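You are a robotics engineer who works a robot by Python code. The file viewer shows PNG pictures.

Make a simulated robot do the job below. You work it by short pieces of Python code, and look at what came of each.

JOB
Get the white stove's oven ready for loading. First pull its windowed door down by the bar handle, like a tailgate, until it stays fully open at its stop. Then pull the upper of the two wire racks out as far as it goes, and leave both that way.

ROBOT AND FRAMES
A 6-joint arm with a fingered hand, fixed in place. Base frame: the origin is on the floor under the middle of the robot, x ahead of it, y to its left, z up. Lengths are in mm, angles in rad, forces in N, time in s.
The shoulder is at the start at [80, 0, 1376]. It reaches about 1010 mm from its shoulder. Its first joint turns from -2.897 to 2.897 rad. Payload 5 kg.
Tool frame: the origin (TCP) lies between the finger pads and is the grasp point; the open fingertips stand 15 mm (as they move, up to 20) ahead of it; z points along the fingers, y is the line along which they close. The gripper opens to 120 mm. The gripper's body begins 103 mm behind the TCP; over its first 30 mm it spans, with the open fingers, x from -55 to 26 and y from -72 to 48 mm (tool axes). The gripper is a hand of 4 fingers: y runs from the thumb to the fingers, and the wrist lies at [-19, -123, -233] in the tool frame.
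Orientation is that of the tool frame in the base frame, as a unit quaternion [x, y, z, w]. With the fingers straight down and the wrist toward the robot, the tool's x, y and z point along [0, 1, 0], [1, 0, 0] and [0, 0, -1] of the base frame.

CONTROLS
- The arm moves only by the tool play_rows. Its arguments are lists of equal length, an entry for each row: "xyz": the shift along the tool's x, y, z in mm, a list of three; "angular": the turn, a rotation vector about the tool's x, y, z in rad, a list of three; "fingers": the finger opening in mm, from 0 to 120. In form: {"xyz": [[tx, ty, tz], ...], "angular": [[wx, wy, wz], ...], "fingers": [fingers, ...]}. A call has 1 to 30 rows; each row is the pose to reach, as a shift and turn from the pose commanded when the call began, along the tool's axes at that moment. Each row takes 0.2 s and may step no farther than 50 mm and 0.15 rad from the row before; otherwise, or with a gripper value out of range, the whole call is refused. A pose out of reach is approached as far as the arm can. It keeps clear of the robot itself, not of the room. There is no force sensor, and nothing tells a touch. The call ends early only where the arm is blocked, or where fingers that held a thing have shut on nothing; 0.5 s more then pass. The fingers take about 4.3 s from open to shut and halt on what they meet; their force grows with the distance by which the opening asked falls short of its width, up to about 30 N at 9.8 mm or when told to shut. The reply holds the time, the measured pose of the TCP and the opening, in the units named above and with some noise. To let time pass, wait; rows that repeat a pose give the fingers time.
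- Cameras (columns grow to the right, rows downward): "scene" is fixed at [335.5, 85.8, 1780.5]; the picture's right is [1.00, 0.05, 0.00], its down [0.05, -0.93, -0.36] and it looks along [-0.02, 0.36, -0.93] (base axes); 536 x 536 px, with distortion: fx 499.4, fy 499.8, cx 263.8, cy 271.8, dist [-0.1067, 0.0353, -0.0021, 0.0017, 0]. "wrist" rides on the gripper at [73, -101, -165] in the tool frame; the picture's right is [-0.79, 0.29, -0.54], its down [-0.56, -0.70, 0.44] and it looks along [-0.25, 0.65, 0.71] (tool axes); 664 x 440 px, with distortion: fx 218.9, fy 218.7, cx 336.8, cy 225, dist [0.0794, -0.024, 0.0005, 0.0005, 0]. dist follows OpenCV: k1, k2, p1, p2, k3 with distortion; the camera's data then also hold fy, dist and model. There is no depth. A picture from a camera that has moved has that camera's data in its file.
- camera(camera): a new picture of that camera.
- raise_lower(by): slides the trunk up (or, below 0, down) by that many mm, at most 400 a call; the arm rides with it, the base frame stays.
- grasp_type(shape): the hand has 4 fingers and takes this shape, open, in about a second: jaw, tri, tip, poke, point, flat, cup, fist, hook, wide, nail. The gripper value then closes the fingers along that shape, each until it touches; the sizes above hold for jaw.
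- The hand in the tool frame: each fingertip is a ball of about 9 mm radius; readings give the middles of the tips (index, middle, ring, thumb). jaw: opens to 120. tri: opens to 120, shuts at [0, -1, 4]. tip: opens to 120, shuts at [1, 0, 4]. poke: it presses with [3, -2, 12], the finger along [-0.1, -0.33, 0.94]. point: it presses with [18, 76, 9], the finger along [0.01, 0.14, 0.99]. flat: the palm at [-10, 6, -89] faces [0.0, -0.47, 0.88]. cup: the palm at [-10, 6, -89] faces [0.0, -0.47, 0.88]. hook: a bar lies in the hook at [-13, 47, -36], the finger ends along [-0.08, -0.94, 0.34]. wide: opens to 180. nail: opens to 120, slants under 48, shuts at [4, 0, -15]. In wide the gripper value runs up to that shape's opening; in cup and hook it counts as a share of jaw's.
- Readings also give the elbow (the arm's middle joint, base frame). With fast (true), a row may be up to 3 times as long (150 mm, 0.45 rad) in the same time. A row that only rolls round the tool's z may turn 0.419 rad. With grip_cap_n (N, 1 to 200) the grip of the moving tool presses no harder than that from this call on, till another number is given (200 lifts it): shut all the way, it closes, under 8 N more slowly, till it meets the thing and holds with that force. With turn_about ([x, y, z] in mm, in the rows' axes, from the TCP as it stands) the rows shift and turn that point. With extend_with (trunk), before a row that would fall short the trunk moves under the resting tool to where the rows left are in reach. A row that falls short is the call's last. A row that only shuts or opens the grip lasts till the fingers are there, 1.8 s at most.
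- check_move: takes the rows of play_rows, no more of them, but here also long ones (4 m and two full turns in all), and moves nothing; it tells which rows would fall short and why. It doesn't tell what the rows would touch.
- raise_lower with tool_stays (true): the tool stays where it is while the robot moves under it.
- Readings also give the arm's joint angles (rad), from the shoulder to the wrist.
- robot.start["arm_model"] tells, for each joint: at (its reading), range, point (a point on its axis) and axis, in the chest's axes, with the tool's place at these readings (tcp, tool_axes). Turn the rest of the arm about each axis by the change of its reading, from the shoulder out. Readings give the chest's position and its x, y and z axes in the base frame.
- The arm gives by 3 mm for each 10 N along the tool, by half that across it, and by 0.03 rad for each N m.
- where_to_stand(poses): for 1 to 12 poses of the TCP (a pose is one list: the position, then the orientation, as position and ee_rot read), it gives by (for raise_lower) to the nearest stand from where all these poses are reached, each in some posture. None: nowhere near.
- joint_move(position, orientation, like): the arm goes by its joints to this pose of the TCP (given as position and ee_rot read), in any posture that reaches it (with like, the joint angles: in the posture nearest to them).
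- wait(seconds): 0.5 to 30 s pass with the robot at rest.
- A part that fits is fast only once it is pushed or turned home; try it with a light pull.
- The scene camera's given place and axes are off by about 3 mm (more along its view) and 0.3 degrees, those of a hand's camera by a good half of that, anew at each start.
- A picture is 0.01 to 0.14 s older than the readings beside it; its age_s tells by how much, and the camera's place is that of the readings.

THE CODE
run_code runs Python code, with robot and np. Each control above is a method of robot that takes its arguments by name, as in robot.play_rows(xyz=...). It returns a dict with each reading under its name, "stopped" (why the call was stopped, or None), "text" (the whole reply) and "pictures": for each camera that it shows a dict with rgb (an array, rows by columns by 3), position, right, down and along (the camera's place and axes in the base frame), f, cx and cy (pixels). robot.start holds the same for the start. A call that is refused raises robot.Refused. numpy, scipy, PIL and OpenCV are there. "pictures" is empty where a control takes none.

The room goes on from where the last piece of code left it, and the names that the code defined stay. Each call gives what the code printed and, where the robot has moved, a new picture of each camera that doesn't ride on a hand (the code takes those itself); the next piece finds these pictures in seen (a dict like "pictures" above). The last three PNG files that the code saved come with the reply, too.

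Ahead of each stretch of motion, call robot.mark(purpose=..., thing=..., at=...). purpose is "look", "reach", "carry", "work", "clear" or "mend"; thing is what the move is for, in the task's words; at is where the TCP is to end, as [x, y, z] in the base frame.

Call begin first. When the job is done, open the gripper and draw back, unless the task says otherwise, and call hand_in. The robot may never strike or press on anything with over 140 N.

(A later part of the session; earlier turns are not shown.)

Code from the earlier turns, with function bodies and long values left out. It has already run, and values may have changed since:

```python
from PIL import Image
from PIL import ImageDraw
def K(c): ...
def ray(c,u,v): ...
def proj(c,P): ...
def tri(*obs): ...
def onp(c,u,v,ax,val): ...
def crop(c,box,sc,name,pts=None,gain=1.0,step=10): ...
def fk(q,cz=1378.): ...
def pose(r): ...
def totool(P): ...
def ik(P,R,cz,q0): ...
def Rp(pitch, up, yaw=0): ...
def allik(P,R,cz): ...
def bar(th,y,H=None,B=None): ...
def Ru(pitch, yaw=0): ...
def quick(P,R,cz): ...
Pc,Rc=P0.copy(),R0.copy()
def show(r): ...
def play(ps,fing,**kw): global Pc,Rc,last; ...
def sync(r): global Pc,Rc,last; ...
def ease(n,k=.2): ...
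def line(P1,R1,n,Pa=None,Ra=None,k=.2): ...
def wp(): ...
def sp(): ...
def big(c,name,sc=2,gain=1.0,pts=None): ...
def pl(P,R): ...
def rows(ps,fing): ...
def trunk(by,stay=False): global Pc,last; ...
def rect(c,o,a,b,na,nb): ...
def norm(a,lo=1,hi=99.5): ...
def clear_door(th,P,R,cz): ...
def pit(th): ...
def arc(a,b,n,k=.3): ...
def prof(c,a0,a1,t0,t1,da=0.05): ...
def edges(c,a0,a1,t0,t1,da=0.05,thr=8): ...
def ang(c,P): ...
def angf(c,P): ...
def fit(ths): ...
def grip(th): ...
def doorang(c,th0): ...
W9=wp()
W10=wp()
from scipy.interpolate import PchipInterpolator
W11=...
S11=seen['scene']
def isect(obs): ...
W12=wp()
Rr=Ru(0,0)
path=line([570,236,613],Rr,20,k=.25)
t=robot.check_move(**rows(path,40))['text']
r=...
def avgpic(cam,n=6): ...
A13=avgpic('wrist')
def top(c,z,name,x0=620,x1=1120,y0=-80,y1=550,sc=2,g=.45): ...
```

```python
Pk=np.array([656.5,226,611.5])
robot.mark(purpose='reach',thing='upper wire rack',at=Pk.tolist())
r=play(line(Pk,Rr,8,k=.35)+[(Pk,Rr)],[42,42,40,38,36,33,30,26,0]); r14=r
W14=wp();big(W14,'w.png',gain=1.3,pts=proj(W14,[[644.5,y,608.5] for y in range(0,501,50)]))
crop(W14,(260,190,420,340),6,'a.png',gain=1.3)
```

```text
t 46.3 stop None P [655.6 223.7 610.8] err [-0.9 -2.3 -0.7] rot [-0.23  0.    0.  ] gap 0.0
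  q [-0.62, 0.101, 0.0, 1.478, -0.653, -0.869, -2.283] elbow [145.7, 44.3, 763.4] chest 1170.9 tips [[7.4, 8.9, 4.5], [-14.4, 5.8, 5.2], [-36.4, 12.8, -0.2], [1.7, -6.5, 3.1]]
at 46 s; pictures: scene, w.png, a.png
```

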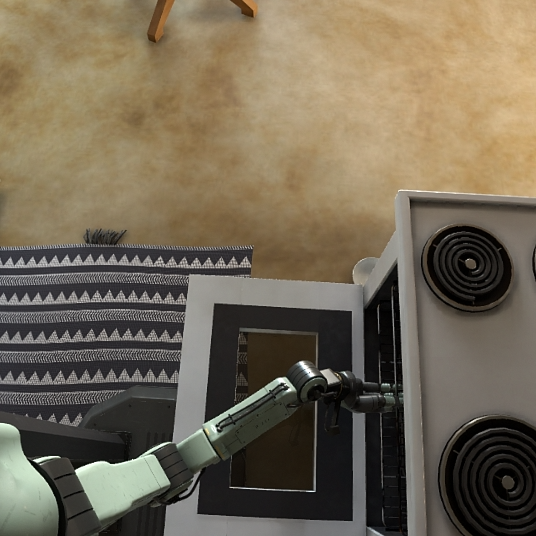

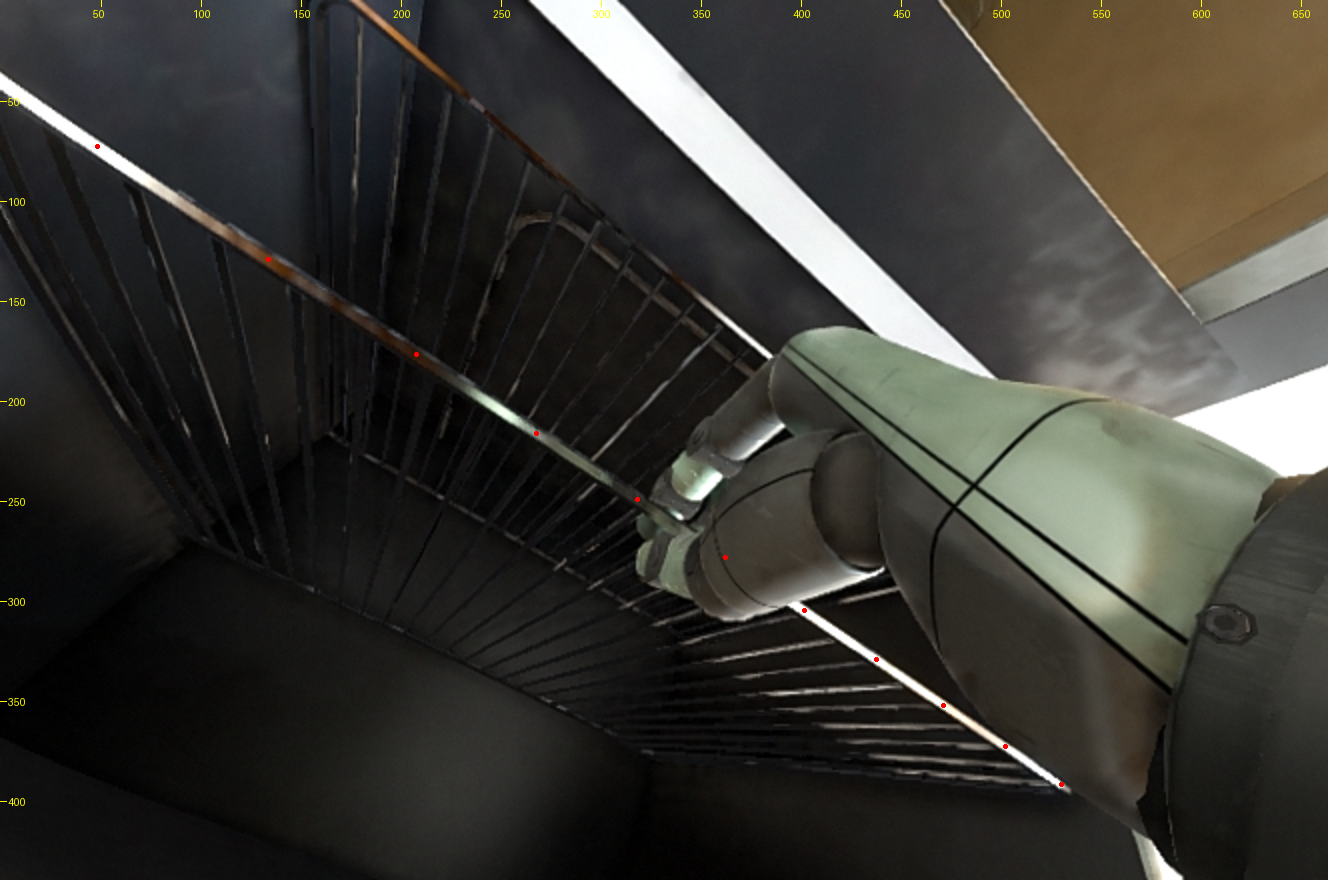

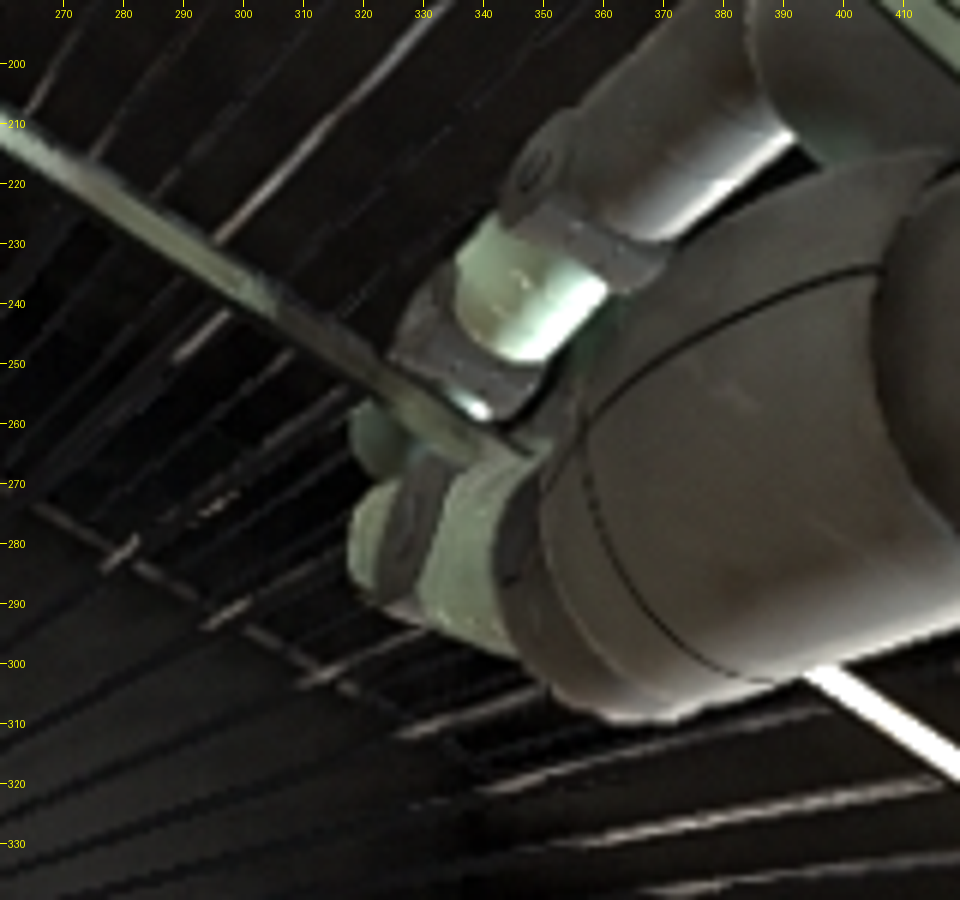

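```python
robot.mark(purpose='work',thing='upper wire rack, pulled out',at=[380,226,611.5])
def rackx(c,xg):
    a=angf(c,[xg,0,608.5]);es=edges(c,a-7,a+4,-.5,.1,thr=30)
    p_=max(es,key=lambda e:e[1]);n_=min(es,key=lambda e:e[1]);am_=(p_[0]+n_[0])/2
    return round(c['position'][0]+(c['position'][2]-608.5)/np.tan(np.radians(am_)),1),es
print(rackx(W14,644.5))
r=play(line(Pk-[180,0,0],Rr,13,k=.3),0); r15=r
W15=wp();big(W15,'w.png',gain=1.3,pts=proj(W15,[[644.5-180,y,608.5] for y in range(50,501,50)]))
print(rackx(W15,464.5))
```

```text
(np.float64(644.8), [(33.72, 140), (34.92, -71)])
t 49.3 stop None P [475.1 223.5 611.7] err [-1.4 -2.5  0.2] rot [ 0.11 -0.34  0.  ] gap 0.0
  q [-0.984, -0.215, 0.0, 1.805, -0.834, -1.124, -1.963] elbow [54.1, -40.5, 763.0] chest 1170.9 tips [[7.3, 7.3, 4.3], [-14.0, 0.4, 4.4], [-34.6, 12.4, 0.2], [2.0, -3.8, 2.3]]
(np.float64(459.0), [(33.88, 143), (35.03, 62), (35.53, -193)])
at 49 s; pictures: scene, w.png
```

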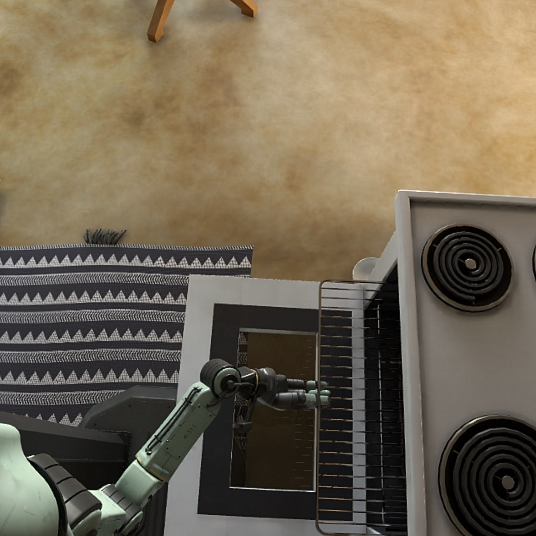

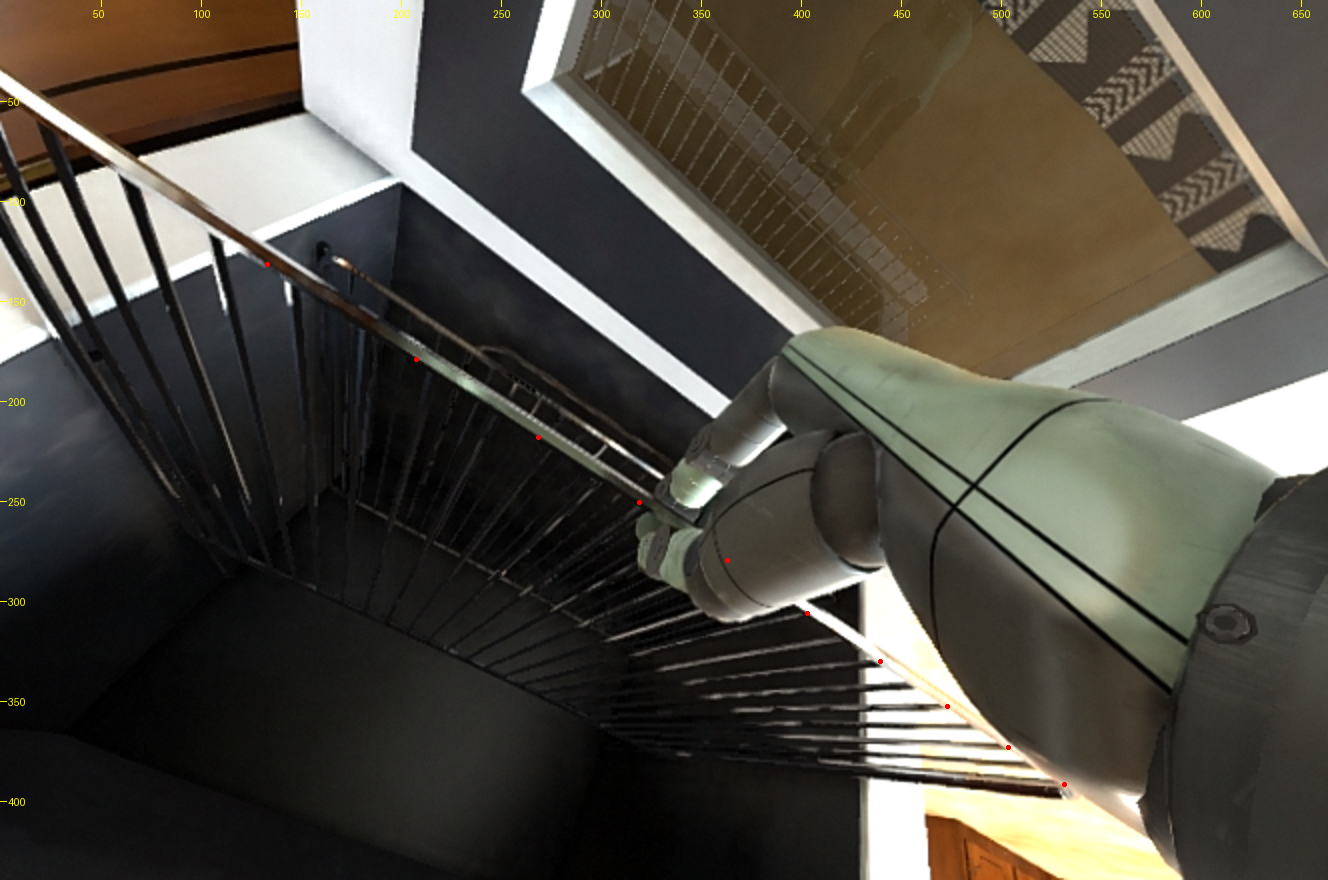

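```python
def pull_until(limit):
    global r
    while Pk[0]-Pc[0]<limit-1:
        r=play([(Pc-[11,0,0],Rr),(Pc-[22,0,0],Rr)],0)
        P,_=pose(r);c=wp();rx,es=rackx(c,P[0]-14)
        print('   out',Pk[0]-Pc[0],'rack x',rx,'in hand',round(rx-P[0],1),es)
        if r['stopped'] or P[0]-Pc[0]>2.0 or rx-P[0]>-5: break
    return c
W16=pull_until(334);big(W16,'w.png',gain=1.3)
```

```text
t 50.2 stop None P [452.9 222.7 610.7] err [-1.6 -3.3 -0.8] rot [ 0.   -0.23 -0.23] gap 0.0
  q [-1.051, -0.243, 0.0, 1.827, -0.857, -1.169, -1.909] elbow [52.0, -52.5, 763.0] chest 1170.9 tips [[7.4, 6.7, 5.7], [-14.1, -1.1, 3.9], [-34.6, 12.4, 0.2], [2.4, -4.6, 2.0]]
   out 202.0 rack x 437.7 in hand -15.2 [(33.69, 154), (34.84, 48), (35.34, -176), (35.89, 58), (36.54, -56)]
t 51.0 stop None P [431.4 223.9 610.6] err [-1.1 -2.1 -0.9] rot [ 0.06 -0.4  -0.17] gap 0.0
  q [-1.122, -0.269, 0.0, 1.848, -0.878, -1.222, -1.855] elbow [50.4, -62.4, 766.4] chest 1170.8 tips [[7.4, 6.7, 5.7], [-13.8, -0.4, 3.7], [-34.6, 12.4, 0.2], [1.9, -4.0, 2.2]]
   out 224.0 rack x 416.4 in hand -15.0 [(33.61, 123), (34.76, 52), (35.26, -152)]
t 51.9 stop None P [407.7 223.2 611.4] err [-2.8 -2.8 -0.1] rot [ 0.   -0.23  0.  ] gap 0.0
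  q [-1.199, -0.29, 0.0, 1.864, -0.895, -1.278, -1.801] elbow [52.2, -76.1, 765.1] chest 1170.9 tips [[7.6, 7.2, 6.1], [-13.8, -0.4, 3.7], [-34.6, 12.4, 0.2], [1.9, -4.0, 2.2]]
   out 246.0 rack x 393.5 in hand -14.2 [(32.73, 57), (33.18, -62), (33.68, 106), (34.83, 32), (35.33, -108)]
t 52.7 stop None P [388.  222.2 611.2] err [-0.5 -3.8 -0.3] rot [ 0.29 -0.4  -0.06] gap 0.0
  q [-1.276, -0.307, 0.0, 1.876, -0.911, -1.332, -1.745] elbow [54.9, -85.0, 766.5] chest 1171.8 tips [[7.6, 7.2, 6.1], [-13.8, -0.4, 3.7], [-34.6, 12.4, 0.2], [1.9, -4.0, 2.2]]
   out 268.0 rack x 375.8 in hand -12.2 [(31.56, 53), (32.06, -49), (33.51, 80), (35.16, -82)]
t 53.6 stop None P [381.5 225.4 612.5] err [15.  -0.6  1. ] rot [ 0.11 -0.69 -0.34] gap 0.0
  q [-1.316, -0.307, 0.0, 1.876, -0.925, -1.363, -1.717] elbow [58.8, -81.5, 766.2] chest 1170.8 tips [[8.3, 9.5, 7.0], [-10.3, 5.4, 6.9], [-36.0, 13.3, 1.4], [3.9, -3.5, 2.2]]
   out 290.0 rack x 371.7 in hand -9.8 [(31.08, 58), (31.58, -48), (32.23, 76), (33.88, -84)]
at 54 s; pictures: scene, w.png
```

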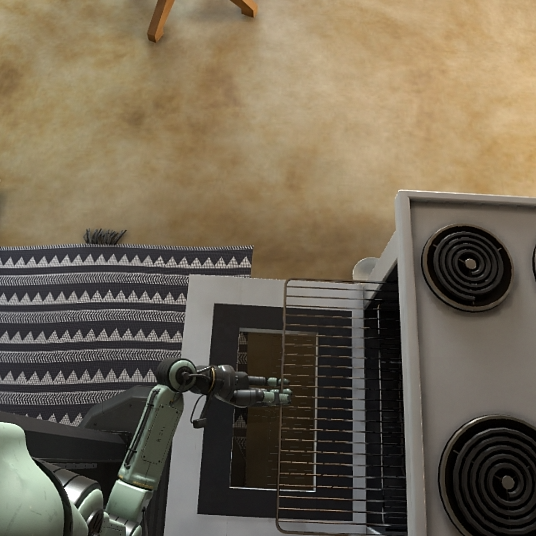

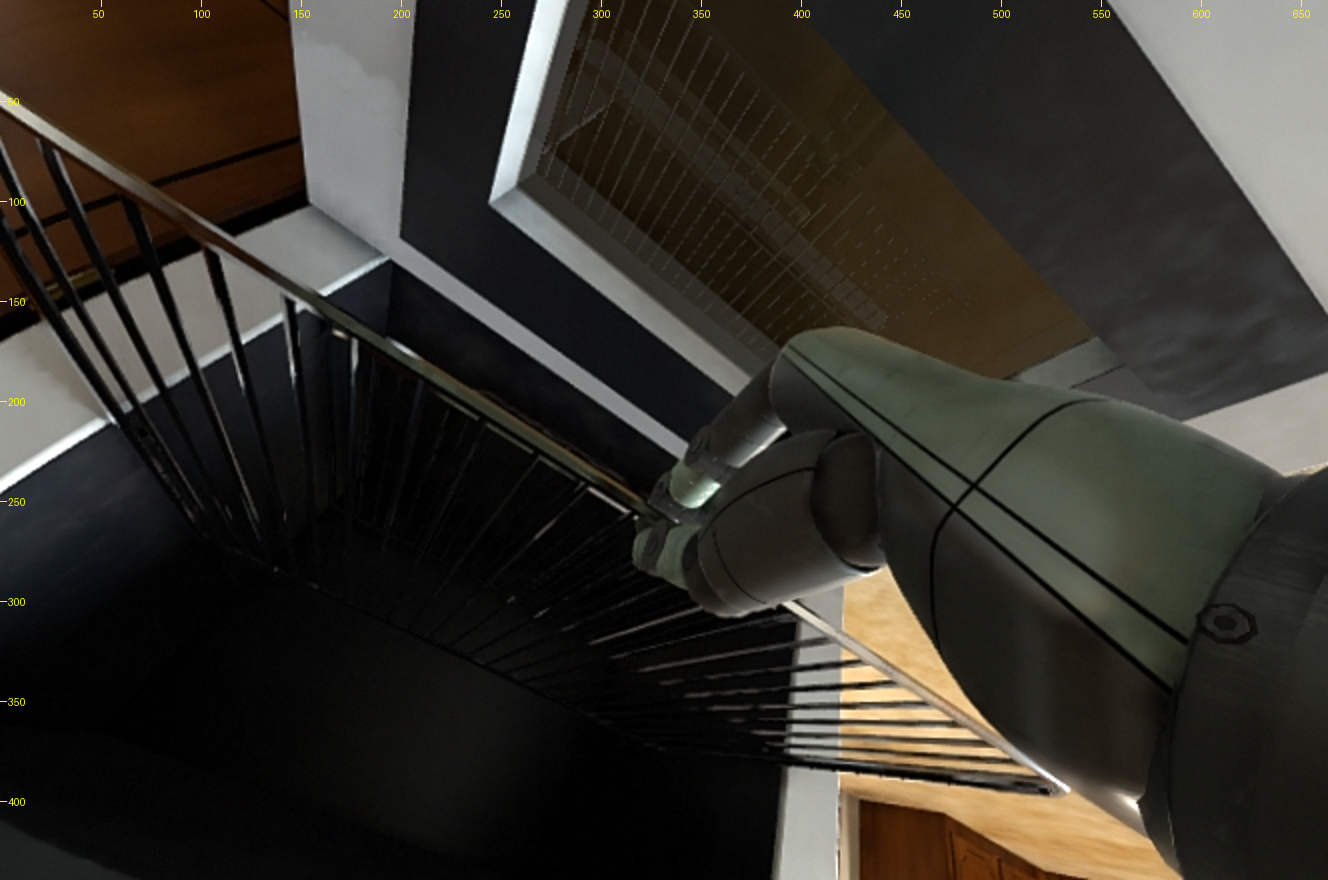

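```python
S16=avgpic('scene',4)
a0=np.array([379.,226,611.5])
p1=[(Pc+[6,0,0],Rr),(a0,Rr)]+[(a0+[-.3*i,0,-.3*i],Rr) for i in range(1,7)]
f1=[0,0,6,12,18,24,30,35]
wpts=np.array([p1[-1][0],[345,228,610],[305,245,622],[265,285,655]],float)
sL=np.r_[0,np.cumsum(np.linalg.norm(np.diff(wpts,axis=0),axis=1))];cs=PchipInterpolator(sL/sL[-1],wpts)
p2=[(cs(t),Rr) for t in ease(14,.3)]
f1=[0,0,13,18,23,28,33,38]
ff=f1+list(np.linspace(44,120,14))
t=robot.check_move(**rows(p1+p2,ff))['text'];print(t)
if 'every row' in t:
    robot.mark(purpose='clear',thing='upper wire rack',at=[265,285,655])
    r=play(p1+p2,ff)
    W17=wp();big(W17,'w.png',gain=1.3)
    S17=avgpic('scene',4)
    for c in (S11,S16,S17): print(edges(c,86,91,.28,.34,.02,80),edges(c,99,102,.3,.34,.02,100),edges(c,76.8,78,.1,.3,.02,60))
    def near(c):
        g=np.asarray(c['rgb'],float).mean(2)[505:525,205:260];return np.round([np.sum(np.clip(np.diff(g[:,j])-8,0,None)*np.arange(19))/np.sum(np.clip(np.diff(g[:,j])-8,0,None)) for j in (0,20,40)],2)
    print([near(c) for c in (S11,S16,S17)])
    big(S17,'s.png',gain=1.3)
```

```text
every row is in reach
fingertips at the last pose, as now bent (base frame): [[270.0, 276.0, 645.0], [270.0, 295.0, 650.0], [264.0, 320.0, 642.0], [265.0, 280.0, 659.0]]
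t 59.8 stop None P [262.7 283.1 654.8] err [-2.3 -1.9 -0.2] rot [0. 0. 0.] gap 109.3
  q [-1.735, -0.18, 0.0, 1.904, -0.941, -1.792, -1.595] elbow [87.4, -33.3, 759.7] chest 1173.2 tips [[7.9, 64.1, 5.8], [-15.2, 63.6, 5.3], [-35.1, 64.4, 0.6], [-0.4, -65.0, 2.9]]
[] [(100.2, -743), (100.36, 165), (101.08, -124)] [(77.34, 502), (77.52, -502)]
[(88.3, -142), (88.5, 114)] [(100.2, -732), (100.36, 158), (101.2, -145)] [(77.34, 453), (77.52, -446)]
[(88.3, -143), (88.5, 115)] [(100.2, -724), (100.36, 157), (101.2, -144)] [(77.34, 451), (77.52, -444)]
[array([ 8.61,  9.69, 10.94]), array([ 8.61,  9.7 , 10.95]), array([ 8.62,  9.7 , 10.96])]
at 60 s; pictures: scene, w.png, s.png
```

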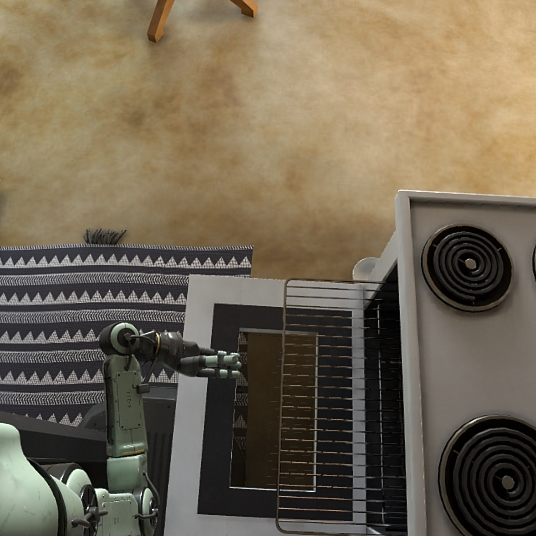

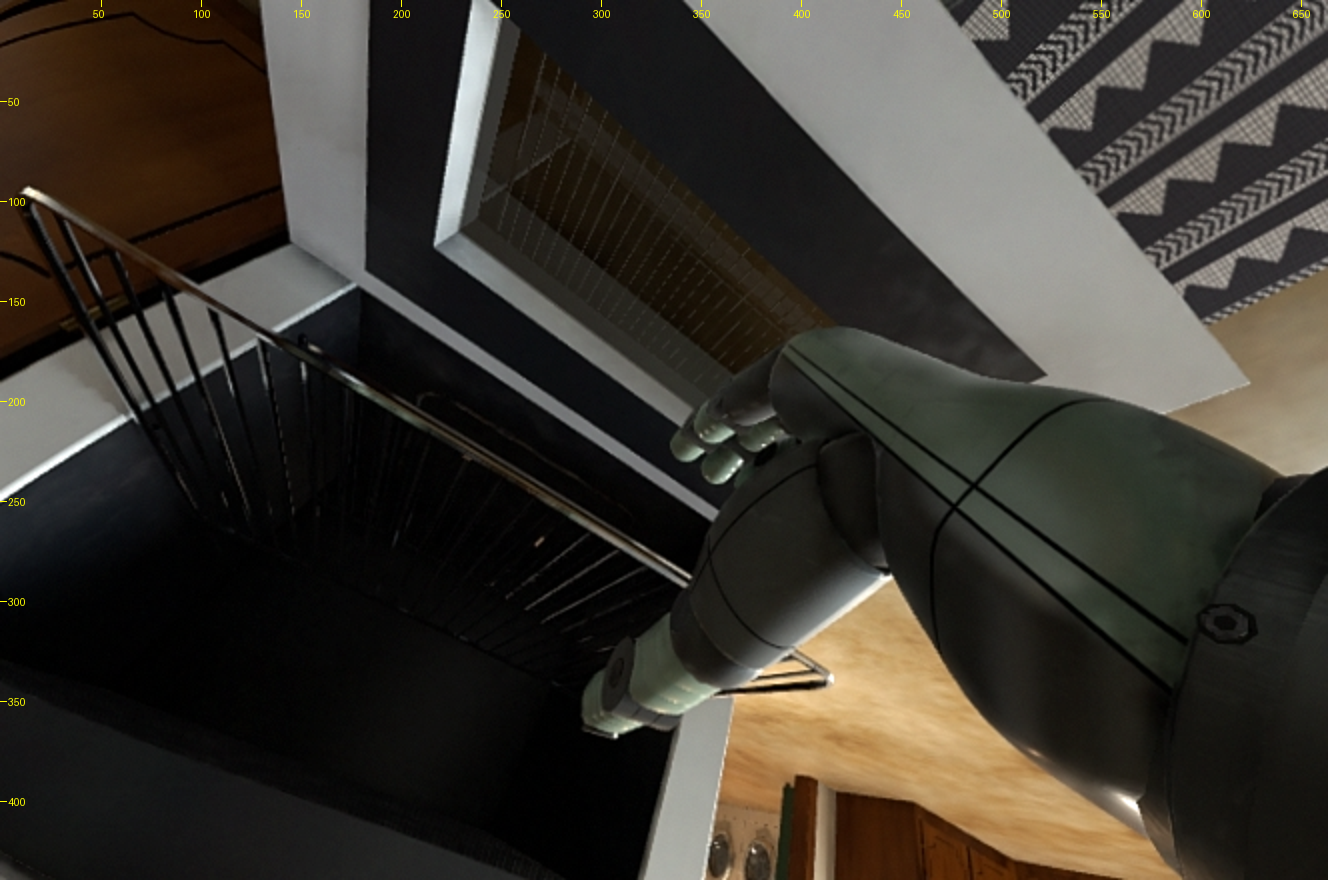

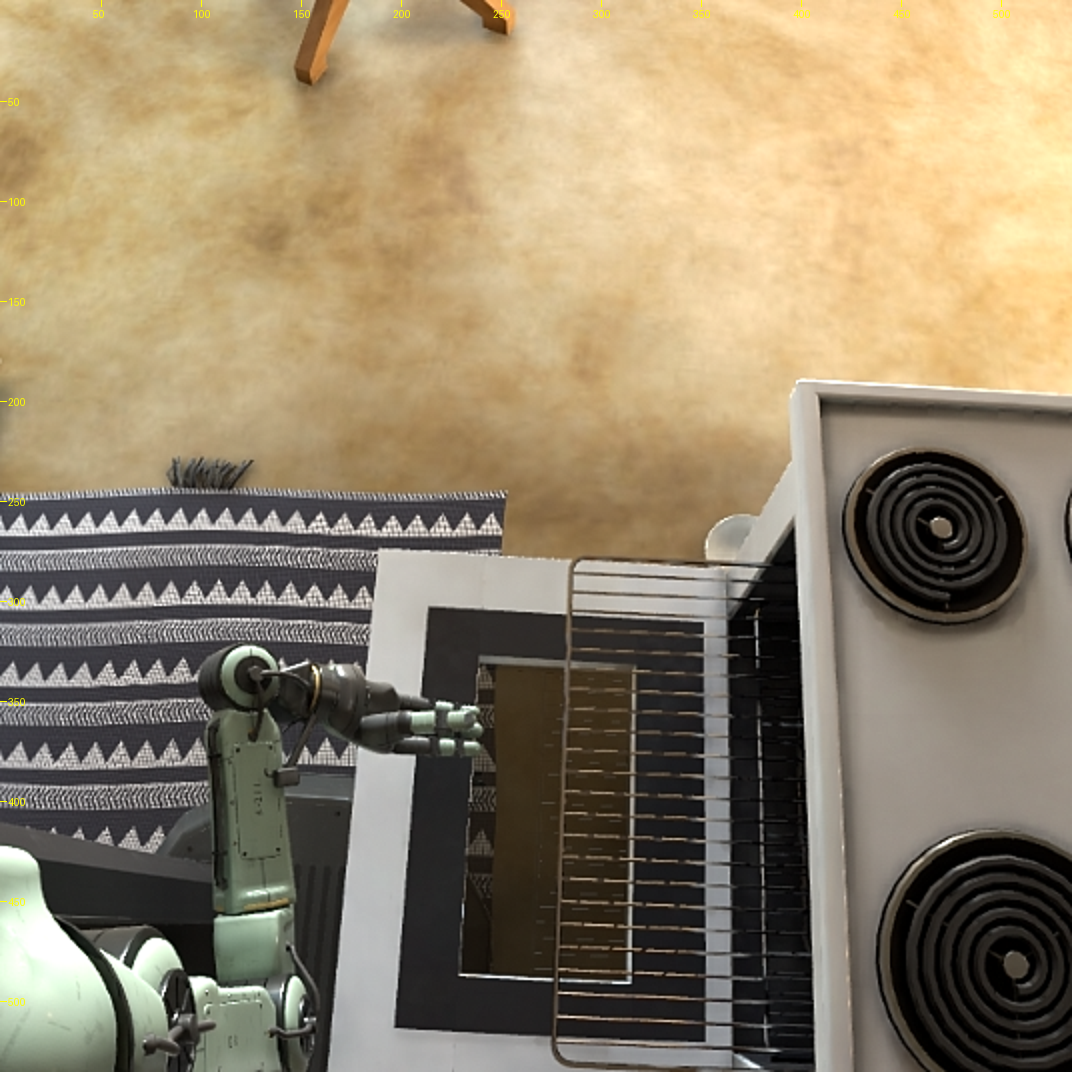

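Request:
hand_in()

```text
Handed in.
```

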